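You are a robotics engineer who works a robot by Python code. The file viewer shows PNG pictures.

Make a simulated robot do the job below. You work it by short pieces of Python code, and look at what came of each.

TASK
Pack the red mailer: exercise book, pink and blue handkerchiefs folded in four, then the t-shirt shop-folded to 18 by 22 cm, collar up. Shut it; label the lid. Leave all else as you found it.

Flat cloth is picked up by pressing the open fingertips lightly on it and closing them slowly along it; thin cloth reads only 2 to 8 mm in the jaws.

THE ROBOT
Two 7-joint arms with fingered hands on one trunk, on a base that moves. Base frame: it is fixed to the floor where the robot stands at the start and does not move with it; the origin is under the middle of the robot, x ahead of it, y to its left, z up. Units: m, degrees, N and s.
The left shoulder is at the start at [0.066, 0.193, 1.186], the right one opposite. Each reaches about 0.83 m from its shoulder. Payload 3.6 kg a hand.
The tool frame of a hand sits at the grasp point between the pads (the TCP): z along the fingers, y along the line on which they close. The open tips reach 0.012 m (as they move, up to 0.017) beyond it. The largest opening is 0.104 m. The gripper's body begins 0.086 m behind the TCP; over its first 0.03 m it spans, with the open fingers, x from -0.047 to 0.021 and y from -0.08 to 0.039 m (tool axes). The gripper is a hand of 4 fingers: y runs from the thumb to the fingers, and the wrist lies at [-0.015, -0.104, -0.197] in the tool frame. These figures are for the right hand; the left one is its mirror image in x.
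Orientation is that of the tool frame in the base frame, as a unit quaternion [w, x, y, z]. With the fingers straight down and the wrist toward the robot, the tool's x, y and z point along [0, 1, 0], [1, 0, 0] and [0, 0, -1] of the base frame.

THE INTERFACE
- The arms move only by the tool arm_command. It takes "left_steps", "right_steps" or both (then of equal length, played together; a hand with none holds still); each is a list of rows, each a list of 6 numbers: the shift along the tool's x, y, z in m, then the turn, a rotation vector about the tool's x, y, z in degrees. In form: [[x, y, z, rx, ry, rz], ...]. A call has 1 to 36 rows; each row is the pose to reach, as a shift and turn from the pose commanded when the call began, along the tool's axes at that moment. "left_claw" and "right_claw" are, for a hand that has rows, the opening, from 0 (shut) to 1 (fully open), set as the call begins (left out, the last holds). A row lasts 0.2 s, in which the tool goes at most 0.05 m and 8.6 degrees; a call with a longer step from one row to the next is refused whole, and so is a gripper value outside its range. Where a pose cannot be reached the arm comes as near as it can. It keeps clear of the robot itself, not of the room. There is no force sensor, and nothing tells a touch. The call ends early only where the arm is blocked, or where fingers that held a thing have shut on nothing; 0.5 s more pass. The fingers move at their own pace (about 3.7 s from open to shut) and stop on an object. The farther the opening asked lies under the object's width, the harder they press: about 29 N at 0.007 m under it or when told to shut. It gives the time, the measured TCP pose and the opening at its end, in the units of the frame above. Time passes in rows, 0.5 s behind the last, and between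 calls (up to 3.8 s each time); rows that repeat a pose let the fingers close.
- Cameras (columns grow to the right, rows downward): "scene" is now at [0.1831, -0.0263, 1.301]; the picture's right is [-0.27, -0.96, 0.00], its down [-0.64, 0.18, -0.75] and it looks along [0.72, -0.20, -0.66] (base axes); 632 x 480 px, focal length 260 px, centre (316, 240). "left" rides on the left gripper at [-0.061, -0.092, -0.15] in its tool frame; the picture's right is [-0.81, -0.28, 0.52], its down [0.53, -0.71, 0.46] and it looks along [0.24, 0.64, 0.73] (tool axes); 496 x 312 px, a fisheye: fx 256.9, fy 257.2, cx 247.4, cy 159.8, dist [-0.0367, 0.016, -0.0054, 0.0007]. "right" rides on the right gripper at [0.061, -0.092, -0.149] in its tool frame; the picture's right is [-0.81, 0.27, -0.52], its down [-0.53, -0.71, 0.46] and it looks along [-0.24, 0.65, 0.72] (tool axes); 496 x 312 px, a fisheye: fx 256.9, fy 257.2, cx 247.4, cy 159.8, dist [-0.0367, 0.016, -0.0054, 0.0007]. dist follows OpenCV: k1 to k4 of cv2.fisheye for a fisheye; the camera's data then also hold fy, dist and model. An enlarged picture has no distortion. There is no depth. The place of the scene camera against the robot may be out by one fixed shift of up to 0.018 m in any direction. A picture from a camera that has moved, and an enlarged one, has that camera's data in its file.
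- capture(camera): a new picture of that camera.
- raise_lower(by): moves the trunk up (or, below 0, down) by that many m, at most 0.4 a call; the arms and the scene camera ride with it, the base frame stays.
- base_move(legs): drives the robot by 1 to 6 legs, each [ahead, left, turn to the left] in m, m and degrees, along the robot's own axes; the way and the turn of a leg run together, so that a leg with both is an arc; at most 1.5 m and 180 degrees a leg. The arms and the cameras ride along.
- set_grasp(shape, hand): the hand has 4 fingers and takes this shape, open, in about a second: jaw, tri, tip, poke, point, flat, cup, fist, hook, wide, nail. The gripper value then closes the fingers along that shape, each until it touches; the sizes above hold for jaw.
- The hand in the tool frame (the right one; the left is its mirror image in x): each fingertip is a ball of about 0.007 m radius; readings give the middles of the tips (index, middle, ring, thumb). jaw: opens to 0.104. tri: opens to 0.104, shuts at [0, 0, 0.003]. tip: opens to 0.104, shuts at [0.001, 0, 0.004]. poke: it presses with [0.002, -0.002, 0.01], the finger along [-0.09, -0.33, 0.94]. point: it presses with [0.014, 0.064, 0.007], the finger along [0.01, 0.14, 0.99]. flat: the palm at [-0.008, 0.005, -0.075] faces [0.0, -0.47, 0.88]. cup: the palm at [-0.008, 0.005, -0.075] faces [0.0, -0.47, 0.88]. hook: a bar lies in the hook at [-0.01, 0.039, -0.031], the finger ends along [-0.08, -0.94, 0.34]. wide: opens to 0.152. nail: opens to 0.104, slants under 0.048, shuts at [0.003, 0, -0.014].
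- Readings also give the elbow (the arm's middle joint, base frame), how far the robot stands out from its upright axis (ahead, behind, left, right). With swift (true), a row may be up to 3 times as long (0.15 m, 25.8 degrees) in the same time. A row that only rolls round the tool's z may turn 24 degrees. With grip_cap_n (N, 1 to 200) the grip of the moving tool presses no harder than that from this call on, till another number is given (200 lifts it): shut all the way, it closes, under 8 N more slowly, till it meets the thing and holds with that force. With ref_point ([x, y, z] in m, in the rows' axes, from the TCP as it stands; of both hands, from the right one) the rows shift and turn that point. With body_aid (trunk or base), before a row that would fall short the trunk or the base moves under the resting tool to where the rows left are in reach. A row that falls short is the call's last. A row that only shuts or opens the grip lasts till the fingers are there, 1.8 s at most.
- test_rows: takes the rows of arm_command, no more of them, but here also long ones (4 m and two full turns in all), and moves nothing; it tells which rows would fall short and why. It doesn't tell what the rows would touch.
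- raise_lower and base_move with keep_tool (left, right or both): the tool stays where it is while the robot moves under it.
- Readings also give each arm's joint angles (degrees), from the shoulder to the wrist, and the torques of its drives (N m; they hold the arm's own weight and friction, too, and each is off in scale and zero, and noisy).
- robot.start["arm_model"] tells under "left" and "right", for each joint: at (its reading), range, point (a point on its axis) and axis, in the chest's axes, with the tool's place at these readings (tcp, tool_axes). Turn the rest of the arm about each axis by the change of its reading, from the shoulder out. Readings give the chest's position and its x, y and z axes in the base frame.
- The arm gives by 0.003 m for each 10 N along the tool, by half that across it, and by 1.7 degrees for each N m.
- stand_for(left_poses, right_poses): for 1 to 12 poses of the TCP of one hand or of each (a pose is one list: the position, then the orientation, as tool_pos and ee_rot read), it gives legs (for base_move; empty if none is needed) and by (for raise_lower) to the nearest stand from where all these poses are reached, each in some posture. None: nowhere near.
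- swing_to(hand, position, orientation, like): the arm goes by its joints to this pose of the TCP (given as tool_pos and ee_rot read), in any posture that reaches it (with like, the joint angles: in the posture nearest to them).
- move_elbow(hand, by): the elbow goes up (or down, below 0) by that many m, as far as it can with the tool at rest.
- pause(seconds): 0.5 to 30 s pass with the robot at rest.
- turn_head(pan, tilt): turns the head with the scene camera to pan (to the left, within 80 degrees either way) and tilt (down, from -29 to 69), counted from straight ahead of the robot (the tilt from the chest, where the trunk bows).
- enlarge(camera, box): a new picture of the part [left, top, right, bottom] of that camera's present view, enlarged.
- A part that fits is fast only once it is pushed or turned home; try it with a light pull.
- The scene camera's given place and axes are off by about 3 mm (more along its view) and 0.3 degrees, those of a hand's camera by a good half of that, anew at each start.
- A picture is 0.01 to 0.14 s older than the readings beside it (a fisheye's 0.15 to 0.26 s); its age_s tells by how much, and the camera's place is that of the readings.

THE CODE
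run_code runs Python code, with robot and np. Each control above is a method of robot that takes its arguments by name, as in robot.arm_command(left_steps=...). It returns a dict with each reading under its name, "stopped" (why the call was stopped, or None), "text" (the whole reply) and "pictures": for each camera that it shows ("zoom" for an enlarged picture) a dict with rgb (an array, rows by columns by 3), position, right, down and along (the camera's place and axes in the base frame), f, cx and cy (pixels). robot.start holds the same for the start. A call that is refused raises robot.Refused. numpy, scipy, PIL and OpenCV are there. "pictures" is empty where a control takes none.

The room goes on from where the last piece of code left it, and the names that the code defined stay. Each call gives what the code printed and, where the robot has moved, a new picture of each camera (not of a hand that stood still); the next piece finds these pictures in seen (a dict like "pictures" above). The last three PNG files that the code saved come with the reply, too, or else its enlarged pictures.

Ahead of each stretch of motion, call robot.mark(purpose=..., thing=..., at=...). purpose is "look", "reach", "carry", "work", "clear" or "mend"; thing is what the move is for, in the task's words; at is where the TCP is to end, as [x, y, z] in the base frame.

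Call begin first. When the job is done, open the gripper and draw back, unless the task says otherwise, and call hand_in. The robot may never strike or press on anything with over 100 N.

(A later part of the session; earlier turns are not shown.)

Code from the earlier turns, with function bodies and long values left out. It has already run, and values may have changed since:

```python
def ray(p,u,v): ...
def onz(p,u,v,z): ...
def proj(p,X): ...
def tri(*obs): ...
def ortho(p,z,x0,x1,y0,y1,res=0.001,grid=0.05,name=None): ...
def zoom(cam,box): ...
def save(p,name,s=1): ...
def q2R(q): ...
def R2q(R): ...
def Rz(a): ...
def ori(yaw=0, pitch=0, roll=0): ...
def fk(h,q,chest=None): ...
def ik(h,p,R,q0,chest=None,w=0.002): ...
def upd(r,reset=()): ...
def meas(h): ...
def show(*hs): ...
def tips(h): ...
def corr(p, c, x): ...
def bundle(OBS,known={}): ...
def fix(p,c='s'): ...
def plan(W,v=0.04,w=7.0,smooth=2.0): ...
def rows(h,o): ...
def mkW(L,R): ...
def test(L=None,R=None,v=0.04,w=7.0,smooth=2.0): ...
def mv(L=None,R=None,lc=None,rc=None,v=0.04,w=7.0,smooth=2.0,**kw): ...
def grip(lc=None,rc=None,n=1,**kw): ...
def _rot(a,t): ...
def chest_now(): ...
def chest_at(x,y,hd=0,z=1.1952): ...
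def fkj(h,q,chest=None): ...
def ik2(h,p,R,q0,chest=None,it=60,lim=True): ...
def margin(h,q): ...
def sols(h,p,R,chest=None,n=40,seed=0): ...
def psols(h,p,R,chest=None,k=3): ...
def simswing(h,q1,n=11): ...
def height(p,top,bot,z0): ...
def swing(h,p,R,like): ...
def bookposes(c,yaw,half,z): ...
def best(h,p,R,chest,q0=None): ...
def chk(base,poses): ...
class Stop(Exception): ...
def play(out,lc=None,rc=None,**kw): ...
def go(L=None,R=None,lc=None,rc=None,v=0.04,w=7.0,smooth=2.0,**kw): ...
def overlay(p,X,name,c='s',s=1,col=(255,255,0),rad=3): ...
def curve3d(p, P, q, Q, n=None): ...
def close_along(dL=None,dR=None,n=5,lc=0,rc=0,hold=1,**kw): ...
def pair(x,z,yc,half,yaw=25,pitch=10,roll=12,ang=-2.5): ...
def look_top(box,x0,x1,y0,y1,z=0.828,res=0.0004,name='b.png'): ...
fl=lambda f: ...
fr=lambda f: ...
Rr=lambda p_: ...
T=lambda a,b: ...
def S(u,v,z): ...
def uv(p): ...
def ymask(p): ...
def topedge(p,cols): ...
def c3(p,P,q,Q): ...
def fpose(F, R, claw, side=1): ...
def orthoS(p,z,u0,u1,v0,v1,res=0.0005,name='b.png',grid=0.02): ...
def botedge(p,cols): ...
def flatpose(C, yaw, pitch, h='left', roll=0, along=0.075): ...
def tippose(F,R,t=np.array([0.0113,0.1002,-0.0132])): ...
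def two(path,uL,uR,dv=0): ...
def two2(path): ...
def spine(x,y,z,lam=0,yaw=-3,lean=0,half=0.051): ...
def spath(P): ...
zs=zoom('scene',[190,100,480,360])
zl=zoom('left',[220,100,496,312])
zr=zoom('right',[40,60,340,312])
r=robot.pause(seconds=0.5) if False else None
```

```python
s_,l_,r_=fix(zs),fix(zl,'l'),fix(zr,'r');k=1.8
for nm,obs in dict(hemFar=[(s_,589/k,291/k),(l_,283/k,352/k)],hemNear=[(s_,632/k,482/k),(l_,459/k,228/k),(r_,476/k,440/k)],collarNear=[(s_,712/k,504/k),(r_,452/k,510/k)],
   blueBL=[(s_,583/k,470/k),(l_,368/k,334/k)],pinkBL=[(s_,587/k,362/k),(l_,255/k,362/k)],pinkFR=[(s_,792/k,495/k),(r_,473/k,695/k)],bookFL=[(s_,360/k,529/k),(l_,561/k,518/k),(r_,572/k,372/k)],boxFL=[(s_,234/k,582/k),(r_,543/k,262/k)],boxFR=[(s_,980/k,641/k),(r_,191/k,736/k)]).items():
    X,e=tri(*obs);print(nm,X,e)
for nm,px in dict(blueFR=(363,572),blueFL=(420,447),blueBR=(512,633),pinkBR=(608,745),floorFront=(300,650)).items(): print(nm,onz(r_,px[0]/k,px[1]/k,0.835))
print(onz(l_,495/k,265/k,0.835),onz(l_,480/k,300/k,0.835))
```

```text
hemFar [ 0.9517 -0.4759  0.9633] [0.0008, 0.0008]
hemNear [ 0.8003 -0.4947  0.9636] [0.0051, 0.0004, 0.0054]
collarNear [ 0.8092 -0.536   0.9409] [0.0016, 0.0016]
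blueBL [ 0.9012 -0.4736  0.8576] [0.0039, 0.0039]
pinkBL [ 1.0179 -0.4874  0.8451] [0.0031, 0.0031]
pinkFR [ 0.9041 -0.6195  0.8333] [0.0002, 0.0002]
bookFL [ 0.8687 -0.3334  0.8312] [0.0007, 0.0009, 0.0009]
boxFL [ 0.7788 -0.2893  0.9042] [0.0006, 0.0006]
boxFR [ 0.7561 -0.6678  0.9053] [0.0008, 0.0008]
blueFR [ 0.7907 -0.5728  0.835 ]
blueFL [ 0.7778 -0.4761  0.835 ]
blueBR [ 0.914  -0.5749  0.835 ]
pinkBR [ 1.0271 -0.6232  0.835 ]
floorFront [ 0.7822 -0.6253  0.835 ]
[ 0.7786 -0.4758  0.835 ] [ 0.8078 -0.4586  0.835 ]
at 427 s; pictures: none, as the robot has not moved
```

```python
ps=robot.capture(camera='scene')['pictures']['scene'];pl=robot.capture(camera='left')['pictures']['left']
print('bottle cap',tri((fix(ps),603,478),(fix(pl,'l'),418,48)))
for y,z,lam in[(-0.70,1.14,25),(-0.70,1.05,28),(-0.72,1.05,35),(-0.62,1.02,35),(-0.54,0.97,40),(-0.47,0.925,38),(-0.432,0.872,22)]:
    a,b=spine(0.878,y,z,lam,-2.6,6);print(y,z,lam);chk(None,[('left',*a),('right',*b)])
test(**spath([(0.877,-0.70,1.13,28,-2.6,6),(0.877,-0.71,1.055,30,-2.6,6),(0.88,-0.62,1.02,35,-2.6,5),(0.885,-0.54,0.97,40,-2.6,4),(0.888,-0.47,0.925,36,-2.6,2),(0.89,-0.432,0.875,22,-2.6,0)]),v=0.03)
```

```text
bottle cap (array([ 0.5333, -0.8006,  0.845 ]), [0.0001, 0.0001])
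-0.7 1.14 25
   left [ 0.93 -0.7   1.14] ('m18', array([114.,  -5., -61.,  53., 103., -57., -42.]))
   right [ 0.83 -0.7   1.14] ('m13', array([ 129.,   54.,  -74.,   99.,  107., -102.,  -42.]))
-0.7 1.05 28
   left [ 0.93 -0.7   1.05] ('m22', array([104.,  -1., -67.,  58., 106., -48., -49.]))
   right [ 0.83 -0.7   1.05] ('m23', array([122.,  57., -81., 107.,  99., -92., -41.]))
-0.72 1.05 35
   left [ 0.93 -0.72  1.05] ('m20', array([101.,  -3., -65.,  56., 111., -43., -57.]))
   right [ 0.83 -0.72  1.05] ('m18', array([123.,  56., -82., 107.,  95., -97., -41.]))
-0.62 1.02 35
   left [ 0.93 -0.62  1.02] ('m38', array([ 96.,  15., -68.,  72., 118., -43., -60.]))
   right [ 0.83 -0.62  1.02] ('m22', array([120.,  42., -84., 109.,  91., -93., -27.]))
-0.54 0.97 40
   left [ 0.93 -0.54  0.97] ('m44', array([ 79.,  21., -50.,  75., 115., -53., -71.]))
   right [ 0.83 -0.54  0.97] ('m21', array([115.,  26., -87., 103.,  83., -94., -17.]))
-0.47 0.925 38
   left [ 0.93 -0.47  0.92] ('m47', array([ 70.,  24., -38.,  73., 110., -64., -77.]))
   right [ 0.83 -0.47  0.92] ('m25', array([109.,  15., -89.,  96.,  78., -90., -13.]))
-0.432 0.872 22
   left [ 0.93 -0.43  0.87] ('m54', array([ 78.,  31., -54.,  74., 107., -60., -74.]))
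   right [ 0.83 -0.43  0.87] ('m42', array([103.,  19., -90.,  97.,  75., -72., -14.]))
22 rows: every row is in reach
left fingertips at the last pose, as now bent (base frame): [[0.931, -0.438, 0.872], [0.95, -0.44, 0.872], [0.967, -0.407, 0.935], [0.942, -0.422, 0.866]]
right fingertips at the last pose, as now bent (base frame): [[0.83, -0.427, 0.869], [0.848, -0.428, 0.869], [0.865, -0.41, 0.938], [0.838, -0.445, 0.877]]
at 427 s; pictures: scene
```

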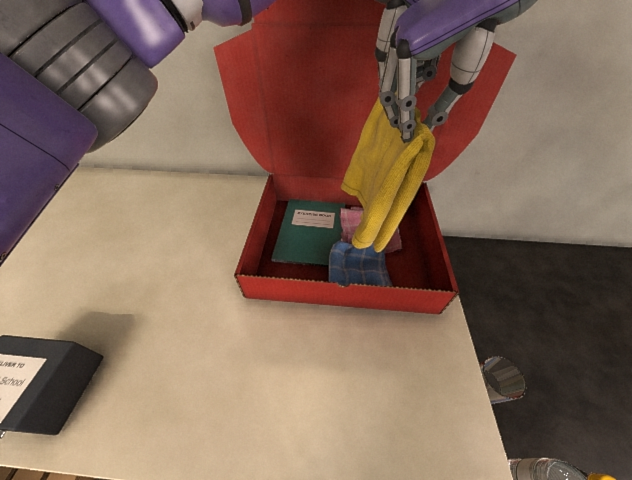

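```python
robot.mark(purpose='carry',thing='folded t-shirt',at=[0.928,-0.71,1.13])
r=go(**spath([(0.877,-0.62,1.145,14,-2.6,5),(0.876,-0.68,1.142,24,-2.6,6),(0.875,-0.708,1.132,30,-2.6,6)]),v=[0.022,0.018,0.01],w=4,smooth=2.5);show()
```

```text
left pos [ 0.9262 -0.7099  1.1319] err [ 0.0003  0.0004 -0.0001] rot err 0.1 w 0.0 q [111.6, -2.5, -64.8, 56.4, 108.4, -50.6, -44.5] elb [0.754, -0.304, 1.172]
right pos [ 0.824  -0.7057  1.1318] err [-0.0001 -0.     -0.0002] rot err 0.2 w 0.0 q [125.3, 52.6, -70.0, 101.2, 101.7, -106.6, -40.5] elb [0.631, -0.876, 1.228]
t 430.5 base [0.3752, -0.4413, -2.3] chest [0.4209, -0.4445, 1.1952]
at 431 s; pictures: scene, right, left
```

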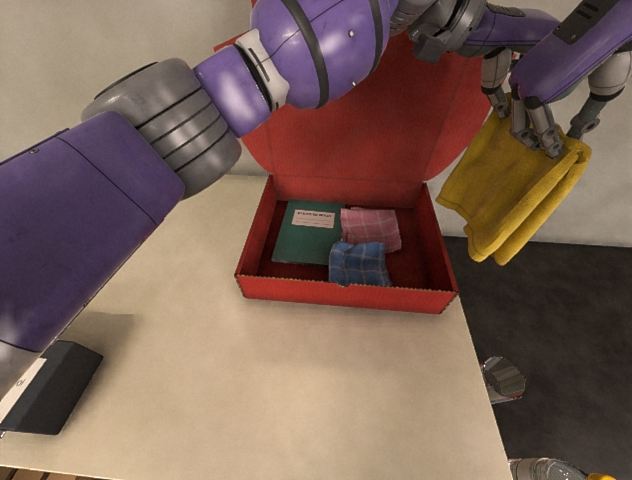

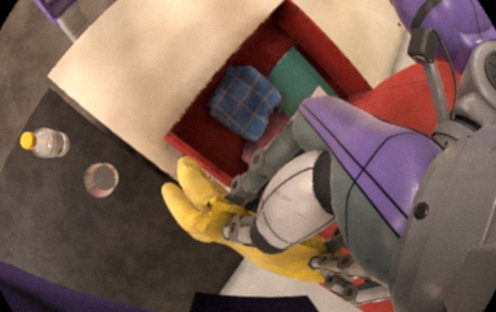

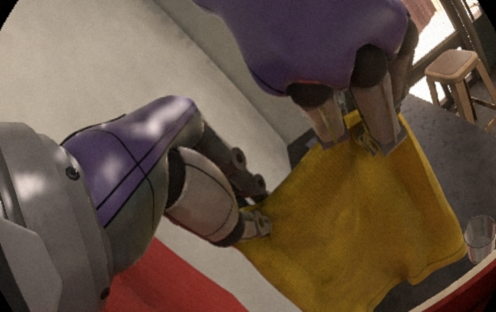

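```python
zs=zoom('scene',[370,100,610,340]);save(zs,'a.png',1.8)
zl=zoom('left',[220,100,496,312]);save(zl,'zl.png',1.8)
zr=zoom('right',[40,120,340,312]);save(zr,'zr.png',1.8)
```

```text
at 431 s; pictures: a.png, zl.png, zr.png
```

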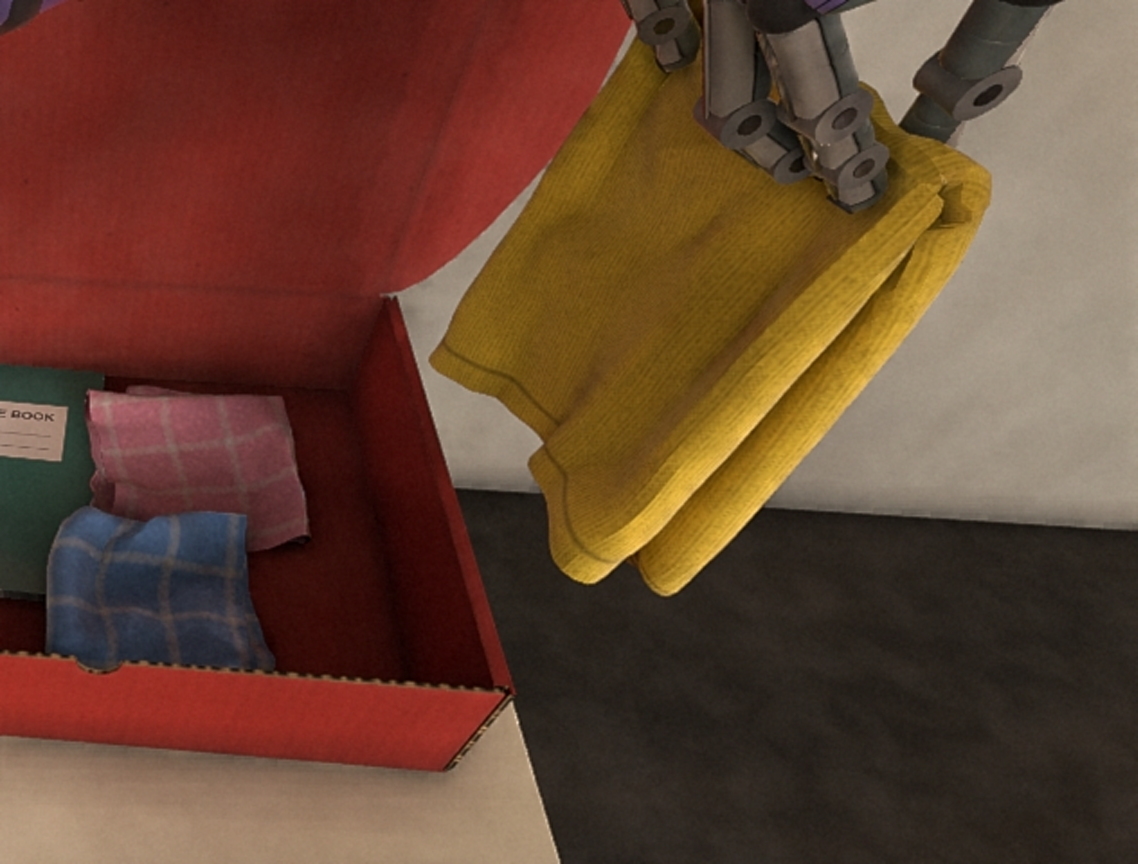

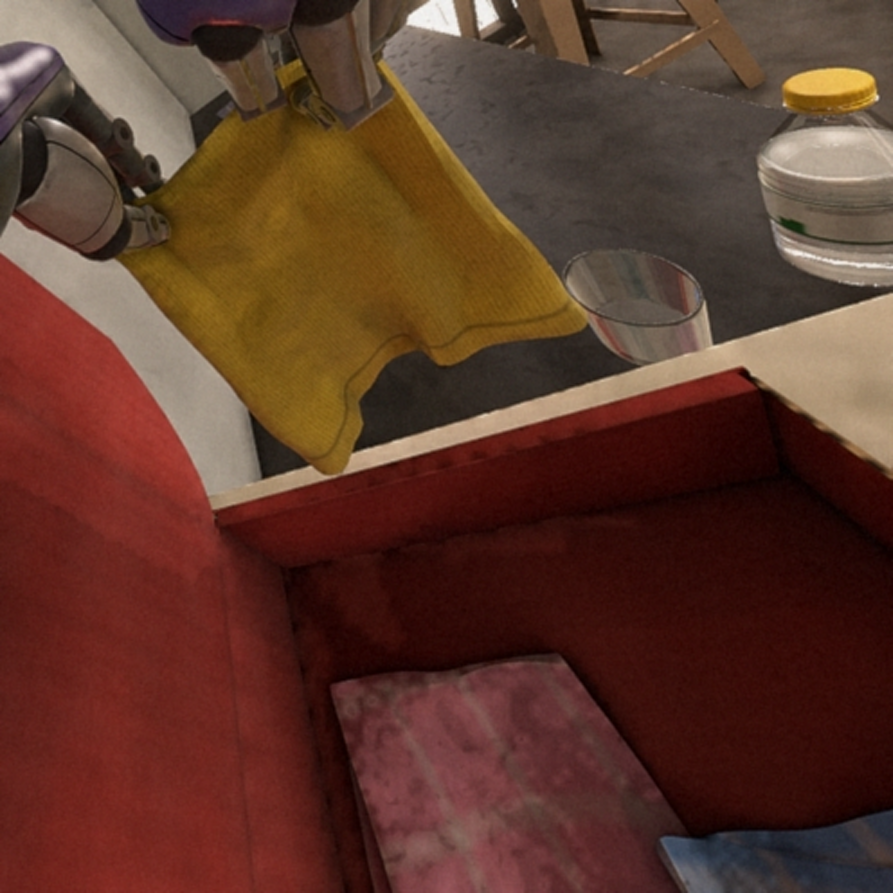

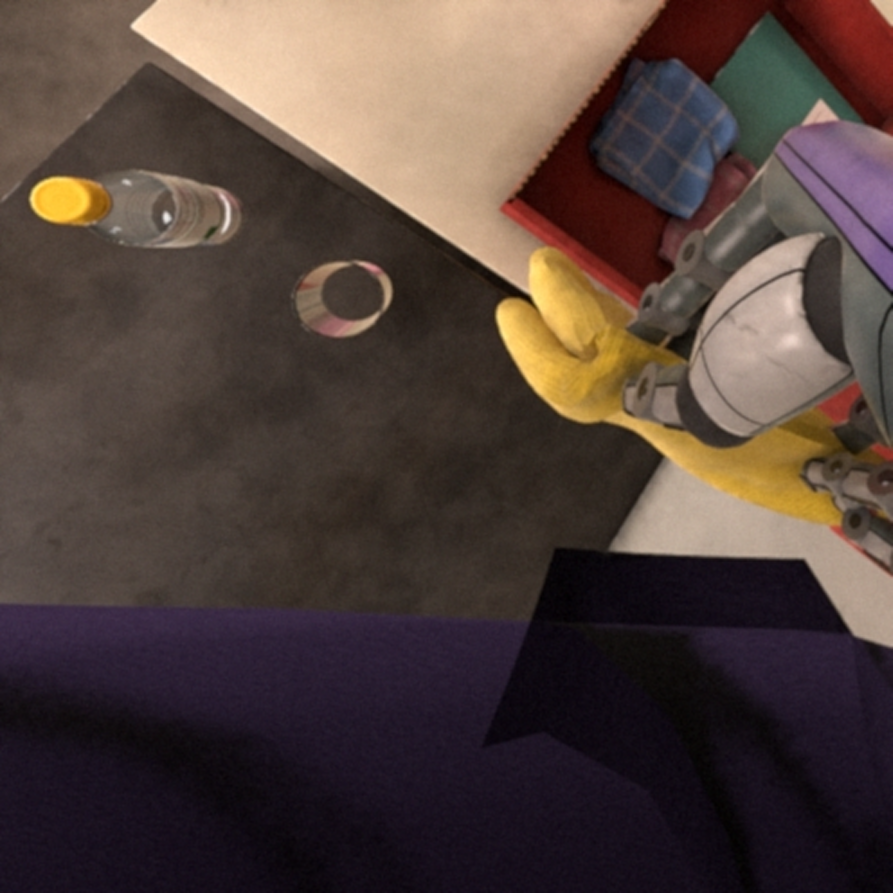

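```python
s_,l_,r_=fix(zs),fix(zl,'l'),fix(zr,'r');k=1.8
for nm,obs in dict(hemFar=[(s_,430/k,360/k),(l_,335/k,474/k)],hemNear=[(s_,585/k,582/k),(l_,587/k,325/k),(r_,545/k,250/k)],hemMid=[(s_,529/k,462/k),(l_,443/k,365/k)],collarNear=[(s_,668/k,595/k),(r_,500/k,303/k)],boxFR=[(s_,512/k,692/k),(l_,748/k,371/k),(r_,503/k,207/k)],boxBR=[(s_,393/k,297/k),(l_,216/k,520/k)]).items():
    X,e=tri(*obs);print(nm,X,e)
```

```text
hemFar [ 0.9415 -0.665   0.9454] [0.0012, 0.0012]
hemNear [ 0.7915 -0.6866  0.9485] [0.0047, 0.0026, 0.0023]
hemMid [ 0.8586 -0.6886  0.9526] [0.001, 0.001]
collarNear [ 0.788  -0.7305  0.9422] [0.0002, 0.0002]
boxFR [ 0.7561 -0.6688  0.9046] [0.0026, 0.0014, 0.0026]
boxBR [ 1.0477 -0.6808  0.9078] [0.0002, 0.0002]
at 431 s; pictures: none, as the robot has not moved
```

```python
robot.mark(purpose='carry',thing='folded t-shirt',at=[0.936,-0.56,0.985])
r=go(**spath([(0.876,-0.736,1.115,31,-2.6,6),(0.877,-0.738,1.075,32,-2.6,6),(0.878,-0.715,1.048,33,-2.6,6),(0.881,-0.64,1.022,36,-2.6,5),(0.886,-0.56,0.983,40,-2.6,4)]),v=[0.012,0.012,0.014,0.018,0.018],w=4,smooth=1.5);show()
zs=zoom('scene',[300,130,560,340]);save(zs,'a.png',1.8)
```

```text
left pos [ 0.9366 -0.562   0.9827] err [-0.0003  0.0003 -0.0003] rot err 0.2 w 0.0 q [89.9, 21.5, -65.4, 69.8, 130.7, -47.9, -75.6] elb [0.722, -0.173, 1.063]
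right pos [ 0.8347 -0.5578  0.9827] err [-0.0004 -0.0001 -0.0003] rot err 0.3 w 0.0 q [113.0, 28.5, -82.7, 101.2, 84.2, -97.8, -20.1] elb [0.715, -0.771, 1.172]
t 435.5 base [0.3752, -0.4413, -2.3] chest [0.4208, -0.4447, 1.1954]
at 436 s; pictures: scene, right, left, a.png
```

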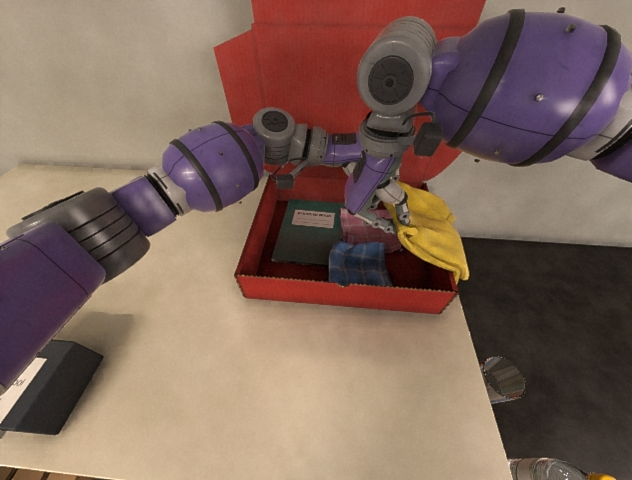

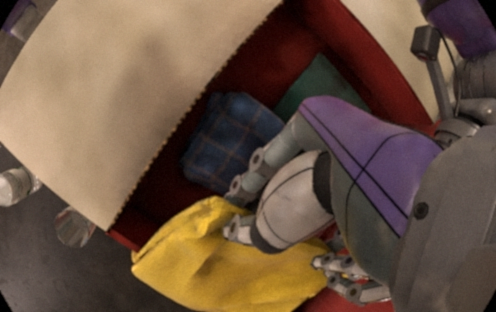

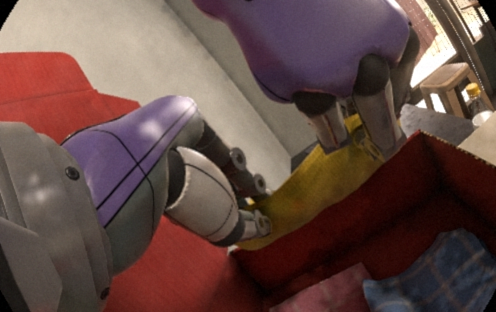

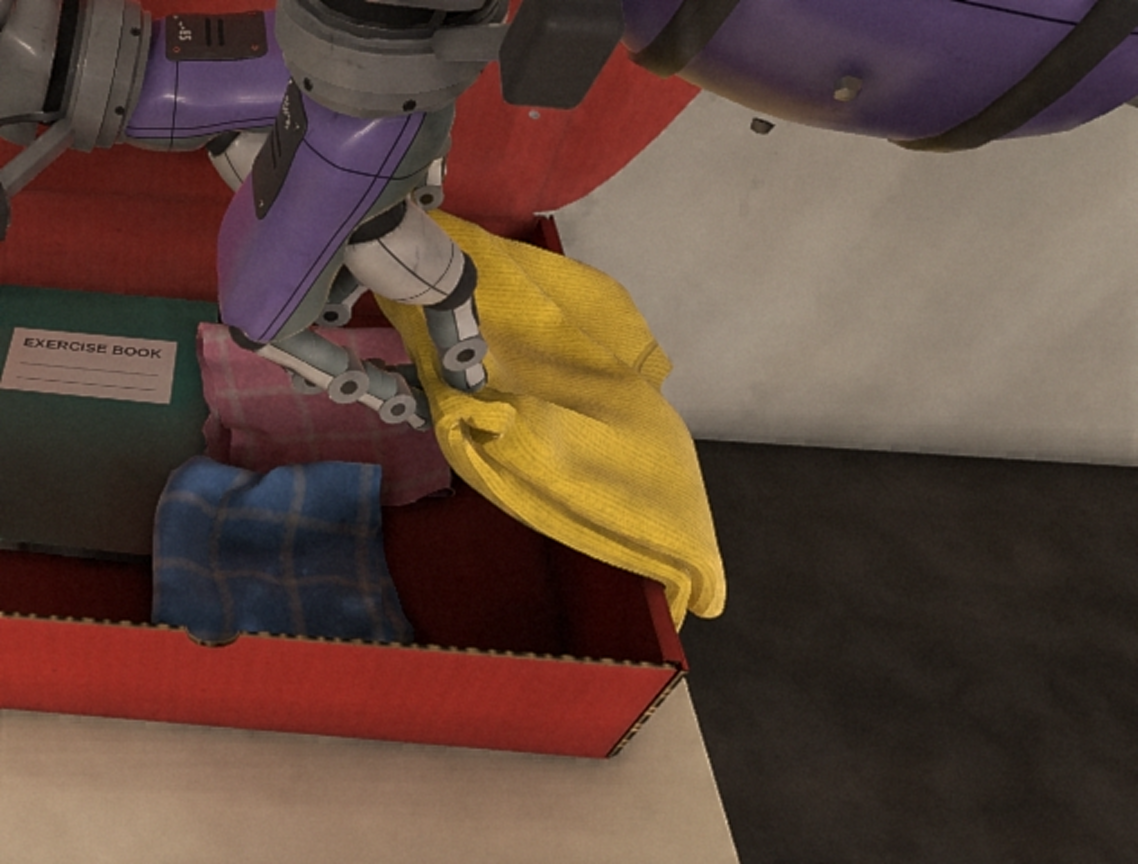

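```python
robot.mark(purpose='carry',thing='folded t-shirt',at=[0.945,-0.44,0.915])
r=go(**spath([(0.89,-0.50,0.955,40,-2.6,3),(0.893,-0.455,0.932,38,-2.6,2),(0.894,-0.436,0.915,35,-2.6,1)]),v=[0.014,0.012,0.009],w=4,smooth=1.5);show()
zs=zoom('scene',[260,150,500,330]);save(zs,'a.png',1.8)
zr=zoom('right',[60,100,340,312]);save(zr,'zr.png',1.8)
```

```text
left pos [ 0.9443 -0.4383  0.9148] err [-0.0006  0.     -0.0002] rot err 0.1 w 0.0 q [85.2, 29.7, -62.0, 61.0, 133.2, -64.1, -86.5] elb [0.7, -0.13, 1.051]
right pos [ 0.8428 -0.4337  0.9149] err [-0.0003 -0.     -0.0001] rot err 0.3 w 0.0 q [106.3, 9.3, -85.6, 83.7, 79.4, -89.7, -16.5] elb [0.739, -0.67, 1.134]
t 439.0 base [0.3752, -0.4413, -2.3] chest [0.4206, -0.4445, 1.1958]
at 439 s; pictures: scene, right, left, a.png, zr.png
```

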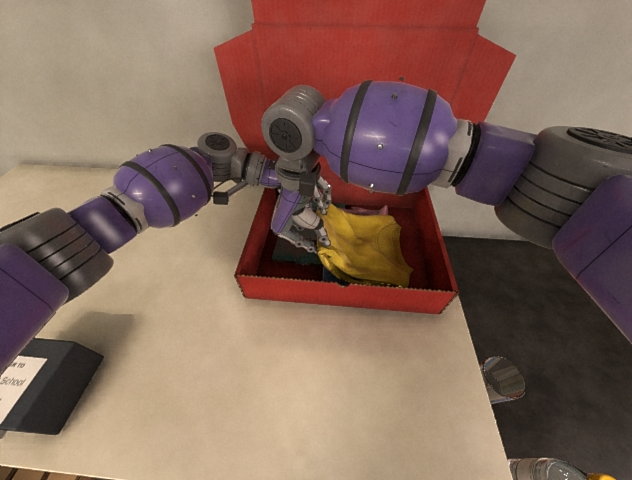

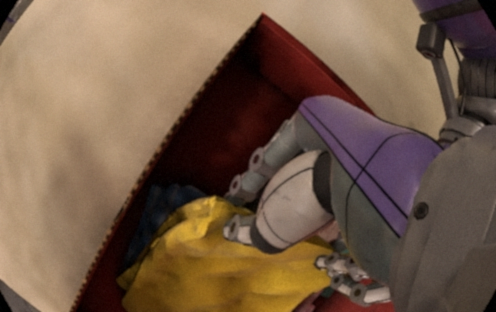

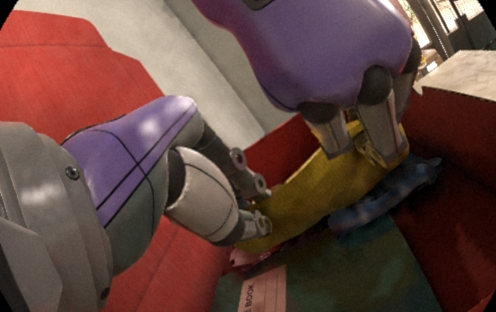

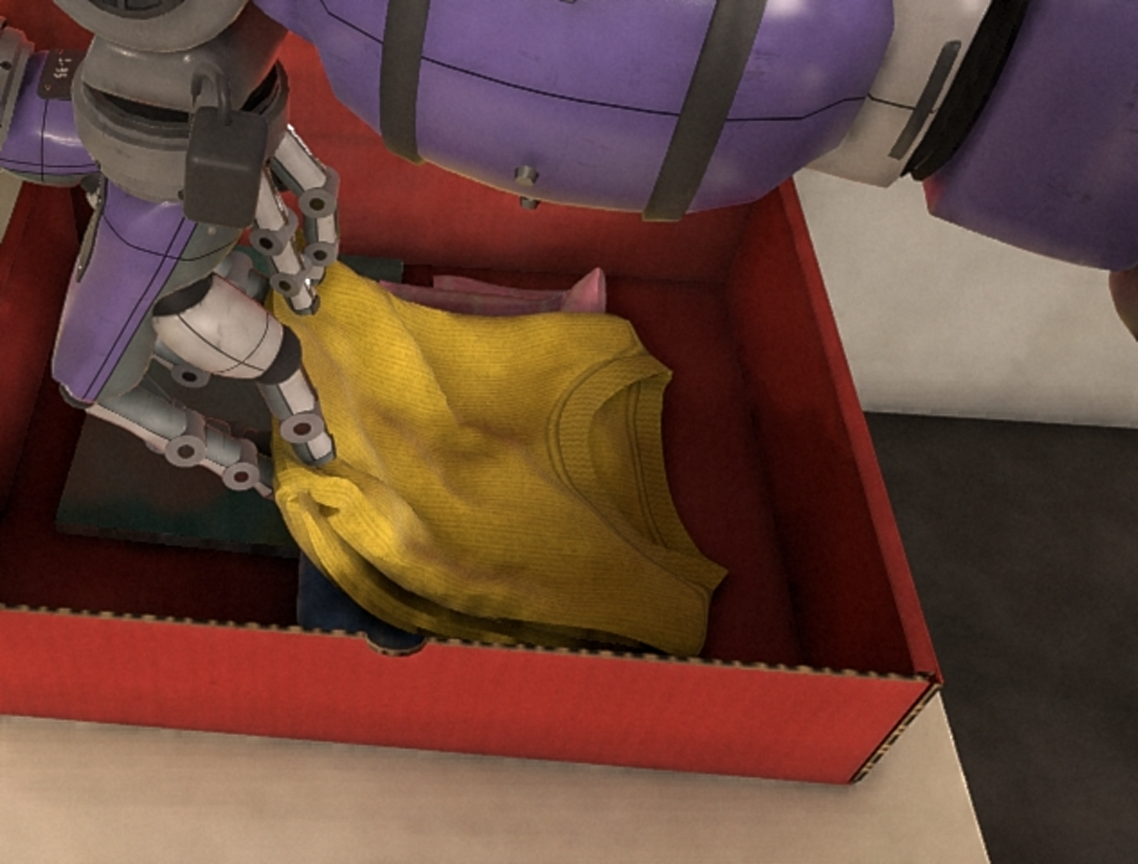

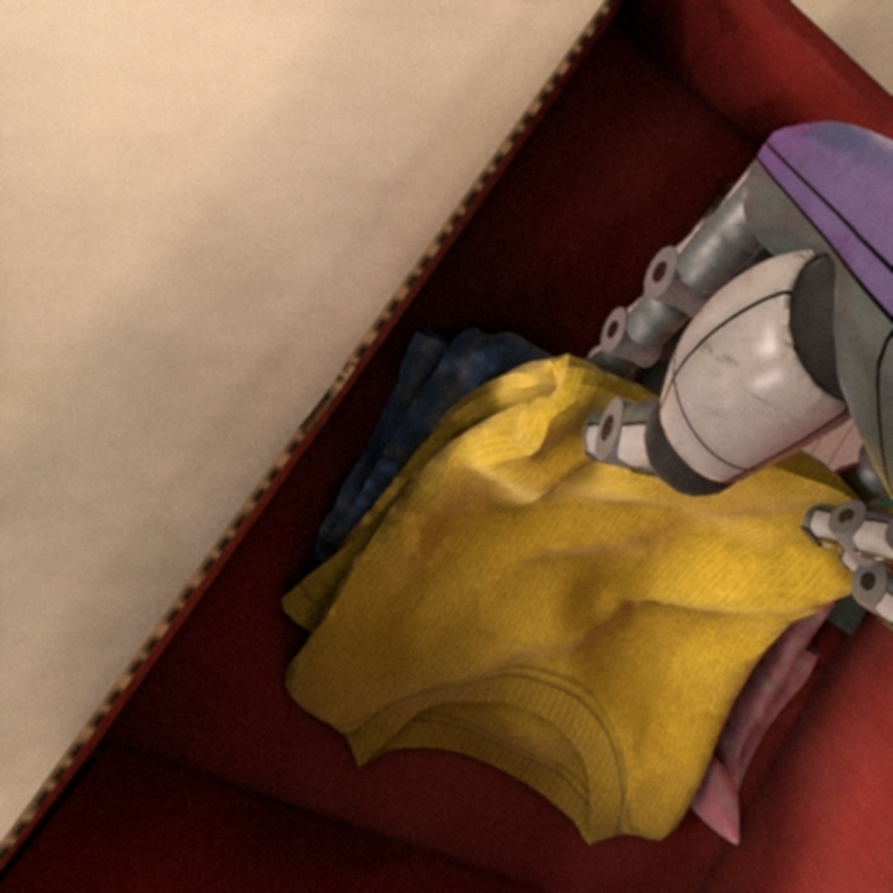

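```python
zs2=zoom('scene',[330,190,420,250]);save(zs2,'a.png',1.6)
zr2=zoom('right',[250,240,360,312]);save(zr2,'zr.png',1.8)
zl2=zoom('left',[210,150,460,312]);im=np.clip((zl2['rgb']/255.)**0.6*255,0,255).astype(np.uint8);save(im,'zl.png',2)
s_,r_=fix(zs),fix(zr,'r');k=1.8
for nm,obs in dict(pinkcorner=[(s_,599/k,268/k),(r_,738/k,843/k)],hpsF=[(s_,672/k,372/k),(r_,589/k,842/k)],hpsN=[(s_,727/k,572/k),(r_,359/k,766/k)],shN=[(s_,700/k,652/k),(r_,287/k,688/k)],shF=[(s_,628/k,318/k),(r_,660/k,839/k)],pk2=[(s_,434/k,277/k),(r_,816/k,656/k)]).items():
    X,e=tri(*obs);print(nm,X,e)
print('hemN',onz(r_,281/k,601/k,0.83))
```

```text
pinkcorner [ 1.0152 -0.5941  0.8627] [0.0, 0.0]
hpsF [ 0.9571 -0.6244  0.8476] [0.0003, 0.0003]
hpsN [ 0.8511 -0.6338  0.832 ] [0.0002, 0.0002]
shN [ 0.8087 -0.6128  0.8333] [0.0005, 0.0005]
shF [ 0.9774 -0.6026  0.8631] [0.0009, 0.0009]
pk2 [ 1.024 -0.512  0.846] [0.0, 0.0]
hemN [ 0.7886 -0.5838  0.83  ]
at 439 s; pictures: a.png, zr.png, zl.png
```

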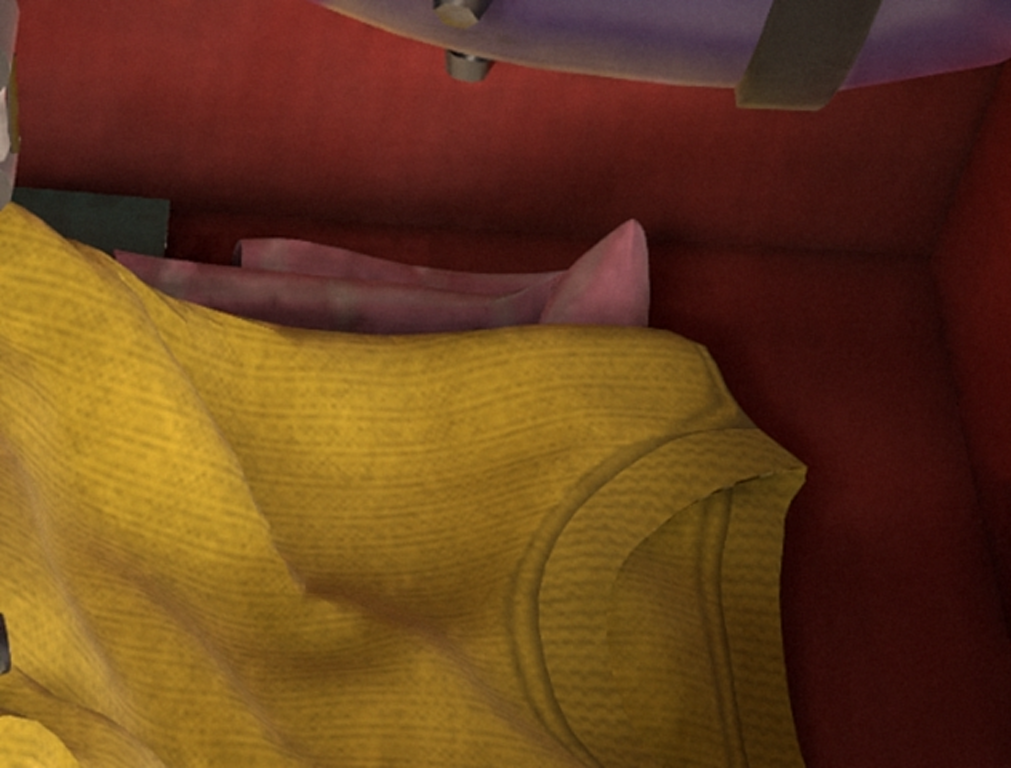

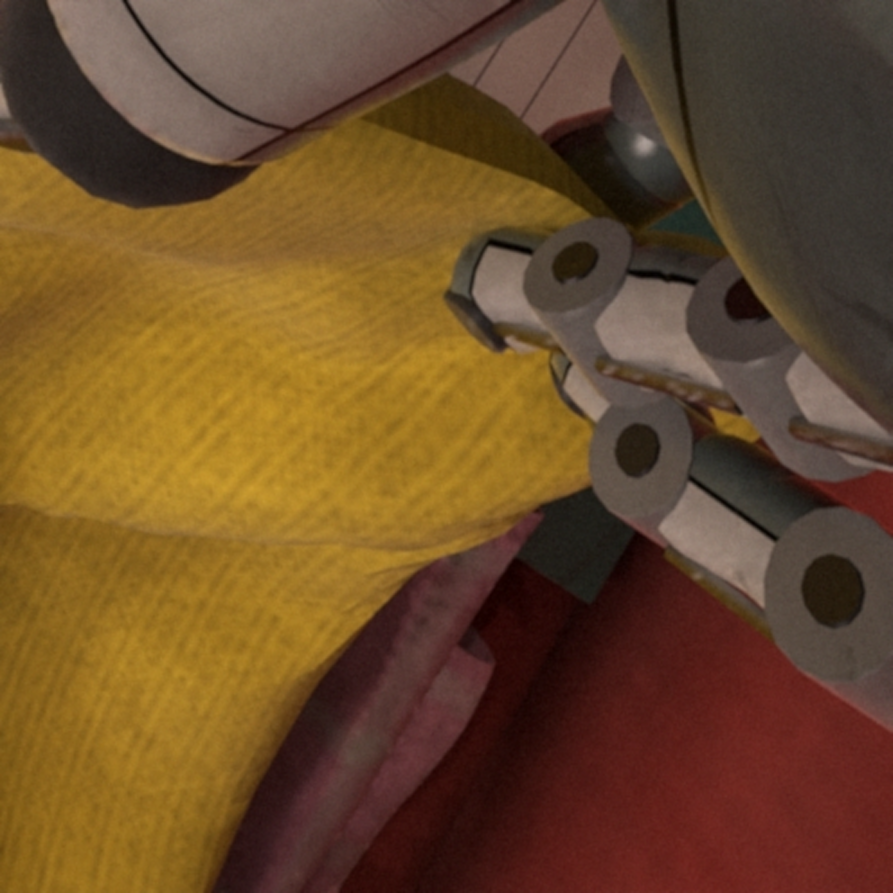

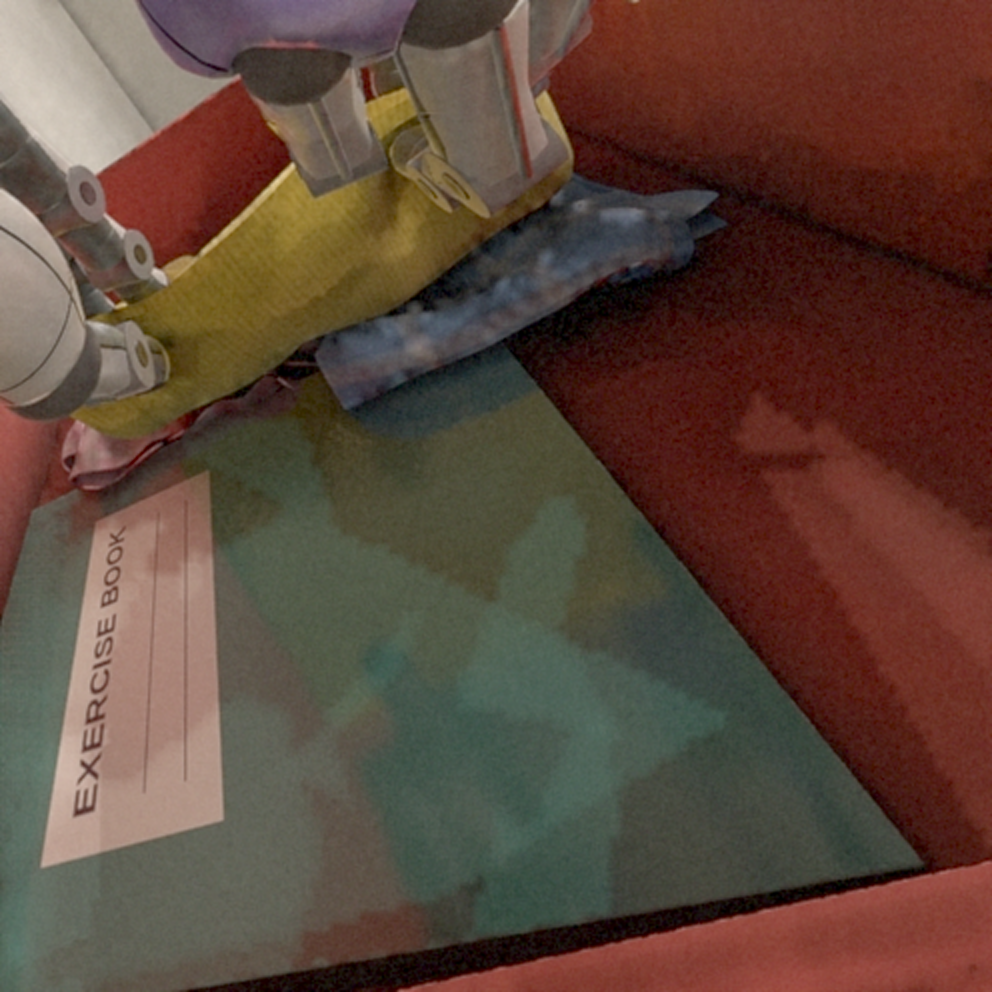

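```python
robot.mark(purpose='mend',thing='pink handkerchief, edge turned up under the t-shirt',at=[0.945,-0.615,1.10])
r=go(**spath([(0.893,-0.475,0.96,34,-2.6,2),(0.892,-0.54,1.0,30,-2.6,3),(0.89,-0.60,1.035,24,-2.6,4),(0.888,-0.618,1.07,20,-2.6,5),(0.886,-0.61,1.11,18,-2.6,5)]),v=[0.016,0.018,0.016,0.012,0.012],w=4,smooth=1.5);show()
```

```text
left pos [ 0.9368 -0.6126  1.1101] err [-0.0001 -0.0003  0.0001] rot err 0.2 w 0.0 q [118.8, 10.3, -77.5, 63.9, 118.0, -56.2, -44.6] elb [0.758, -0.236, 1.205]
right pos [ 0.835  -0.6078  1.1099] err [-0.0001 -0.0001 -0.0001] rot err 0.2 w 0.0 q [117.8, 44.4, -64.7, 101.7, 102.6, -96.9, -31.2] elb [0.665, -0.846, 1.204]
t 443.7 base [0.3752, -0.4413, -2.3] chest [0.4207, -0.4446, 1.1957]
at 444 s; pictures: scene, right, left
```

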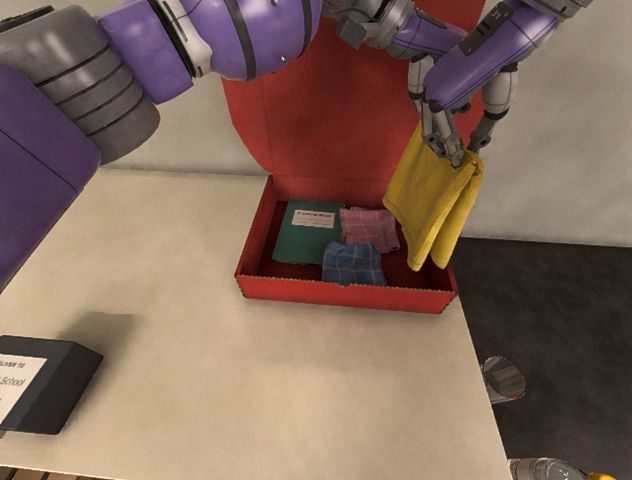

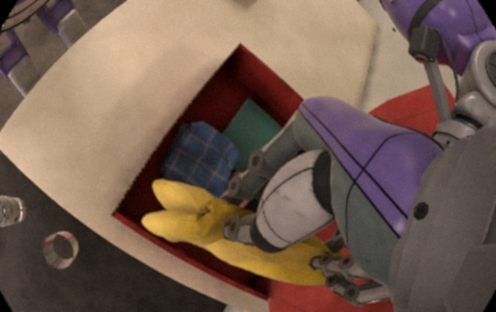

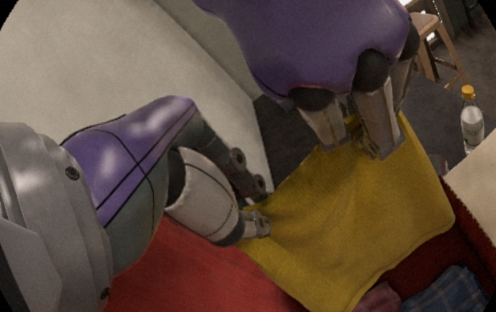

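```python
zs=zoom('scene',[300,130,520,320]);save(zs,'a.png',1.8)
zl=zoom('left',[250,130,496,312]);save(np.clip((zl['rgb']/255.)**0.7*255,0,255).astype(np.uint8),'zl.png',1.8)
zr=zoom('right',[60,60,340,312]);save(zr,'zr.png',1.8)
```

```text
at 444 s; pictures: a.png, zl.png, zr.png
```

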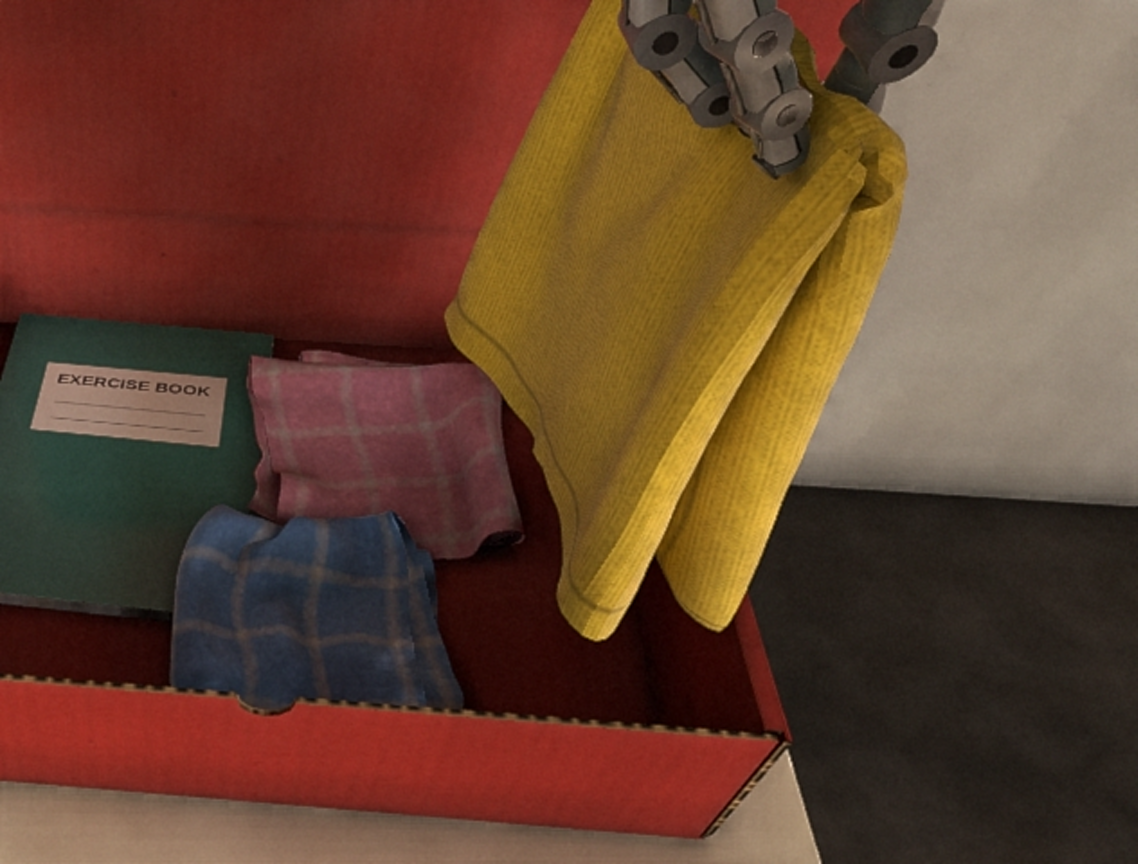

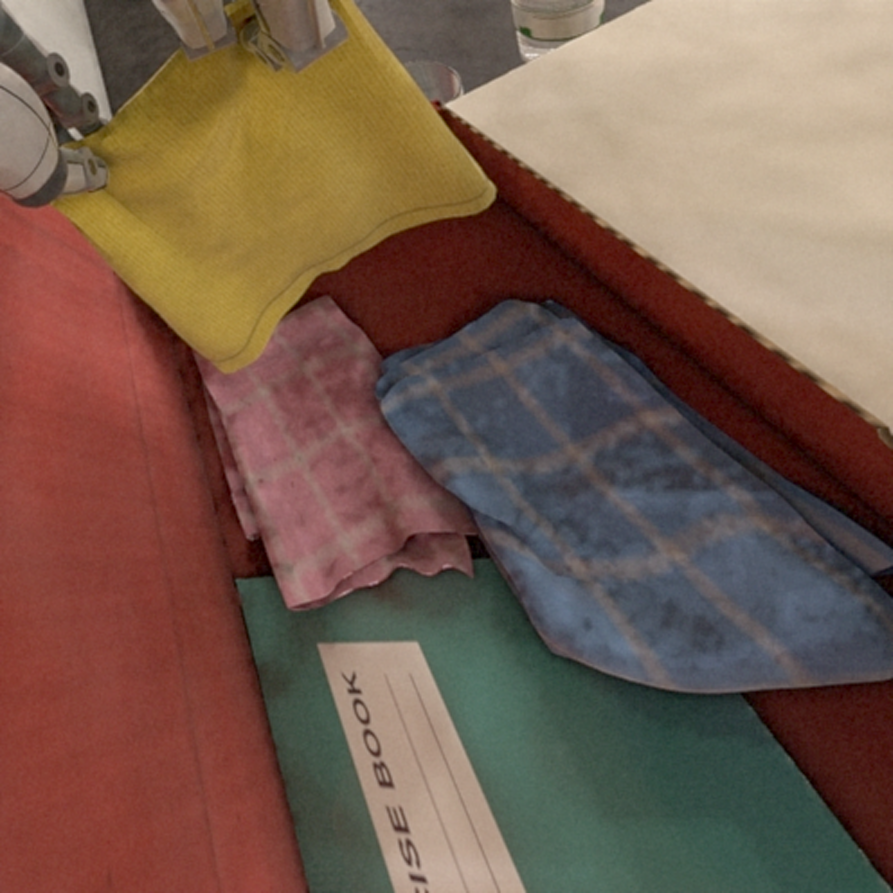

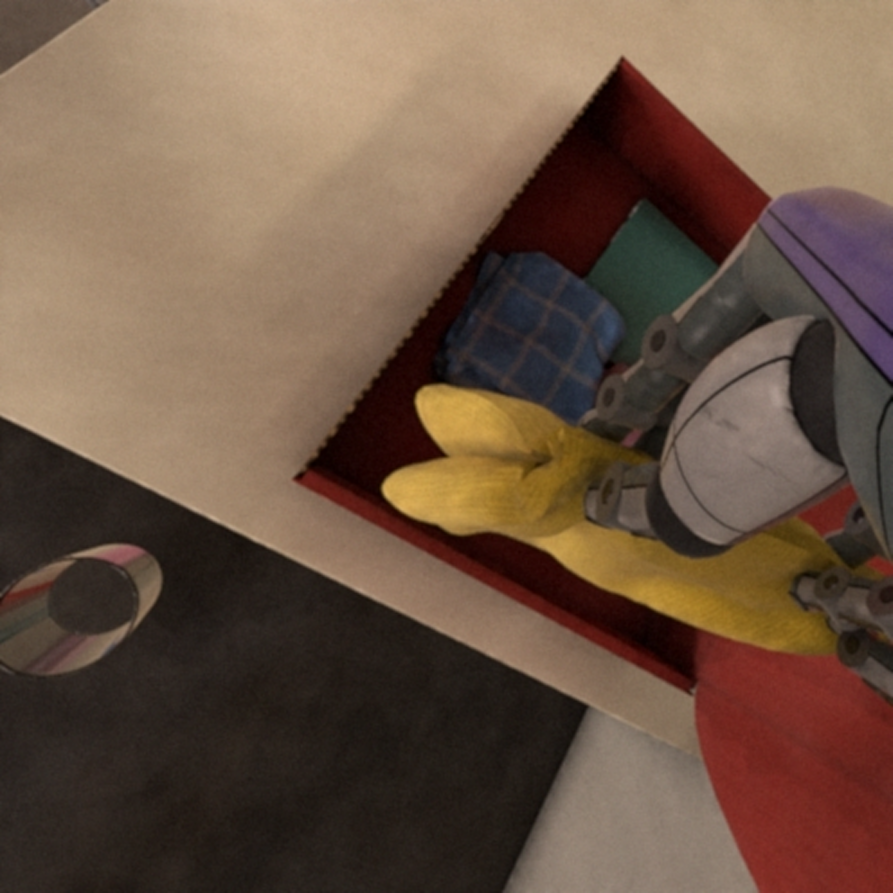

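```python
s_,l_,r_=fix(zs),fix(zl,'l'),fix(zr,'r');k=1.8
for nm,obs in dict(hemFar=[(s_,446/k,322/k),(l_,228/k,372/k)],hemNear=[(s_,598/k,640/k),(l_,494/k,195/k),(r_,420/k,392/k)],hemMid=[(s_,537/k,455/k),(l_,320/k,274/k)],collarNear=[(s_,722/k,630/k),(r_,383/k,490/k)],
   blueBR=[(s_,398/k,513/k),(l_,381/k,400/k)],blueBL=[(s_,220/k,507/k),(l_,555/k,652/k)],pinkBL=[(s_,251/k,357/k),(l_,289/k,608/k)],pinkFR=[(s_,522/k,538/k),(l_,328/k,298/k)]).items():
    X,e=tri(*obs);print(nm,X,e)
ortho(s_,0.84,0.76,1.06,-0.68,-0.42,res=0.0004,grid=0.02,name='b.png')
```

```text
hemFar [ 0.9782 -0.5734  0.9092] [0.0015, 0.0015]
hemNear [ 0.7867 -0.5977  0.9206] [0.0026, 0.0027, 0.0012]
hemMid [ 0.8928 -0.6014  0.9083] [0.0011, 0.0011]
collarNear [ 0.7984 -0.6527  0.9132] [0.001, 0.001]
blueBR [ 0.9107 -0.5515  0.8446] [0.0007, 0.0007]
blueBL [ 0.9048 -0.4626  0.8534] [0.0022, 0.0022]
pinkBL [ 1.0183 -0.4847  0.846 ] [0.0014, 0.0014]
pinkFR [ 0.9037 -0.6139  0.8366] [0.0008, 0.0008]
at 444 s; pictures: b.png
```

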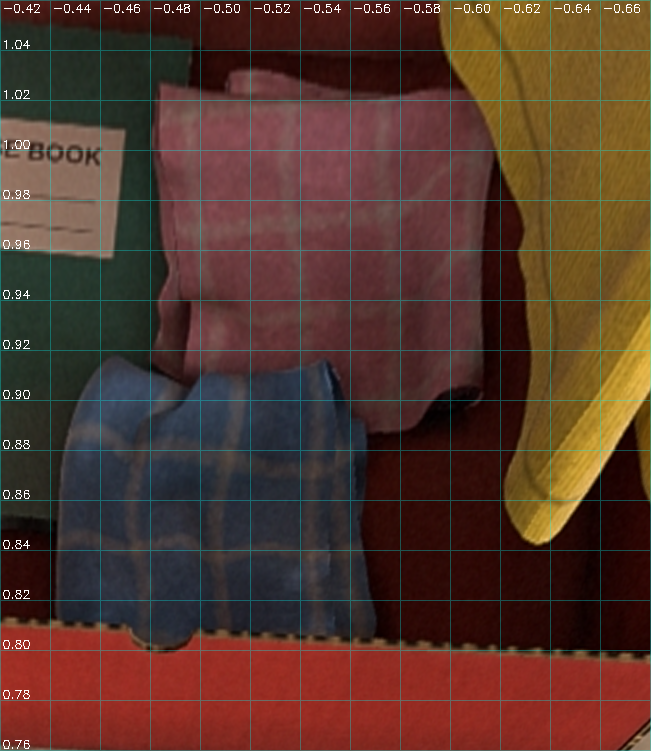

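```python
robot.mark(purpose='carry',thing='folded t-shirt',at=[0.95,-0.405,0.95])
r=go(**spath([(0.897,-0.565,1.09,22,-2.8,5),(0.90,-0.548,1.055,26,-2.8,5),(0.90,-0.543,1.038,28,-2.8,5)]),v=[0.014,0.011,0.006],w=3,smooth=1.5)
r=go(**spath([(0.90,-0.515,1.028,32,-2.8,5),(0.90,-0.472,1.011,38,-2.8,4),(0.90,-0.434,0.984,42,-2.8,3),(0.90,-0.406,0.952,42,-2.8,2)]),v=0.012,w=3,smooth=1.2);show()
zs=zoom('scene',[240,150,480,330]);save(zs,'a.png',1.8)
zr=zoom('right',[60,130,360,312]);save(zr,'zr.png',1.8)
zl=zoom('left',[210,130,480,312]);save(np.clip((zl['rgb']/255.)**0.6*255,0,255).astype(np.uint8),'zl.png',2)
```

```text
left pos [ 0.9507 -0.4083  0.9521] err [-0.0002  0.0002  0.0001] rot err 0.4 w 0.0 q [84.6, 32.9, -57.5, 60.4, 139.5, -68.5, -89.6] elb [0.693, -0.113, 1.053]
right pos [ 0.8488 -0.4034  0.9517] err [-0.0003  0.0001 -0.0003] rot err 0.3 w 0.0 q [112.3, -0.9, -87.3, 73.7, 82.0, -95.7, -16.5] elb [0.743, -0.615, 1.164]
t 450.6 base [0.3752, -0.4413, -2.3] chest [0.4209, -0.4445, 1.1949]
at 451 s; pictures: scene, right, left, a.png, zr.png, zl.png
```

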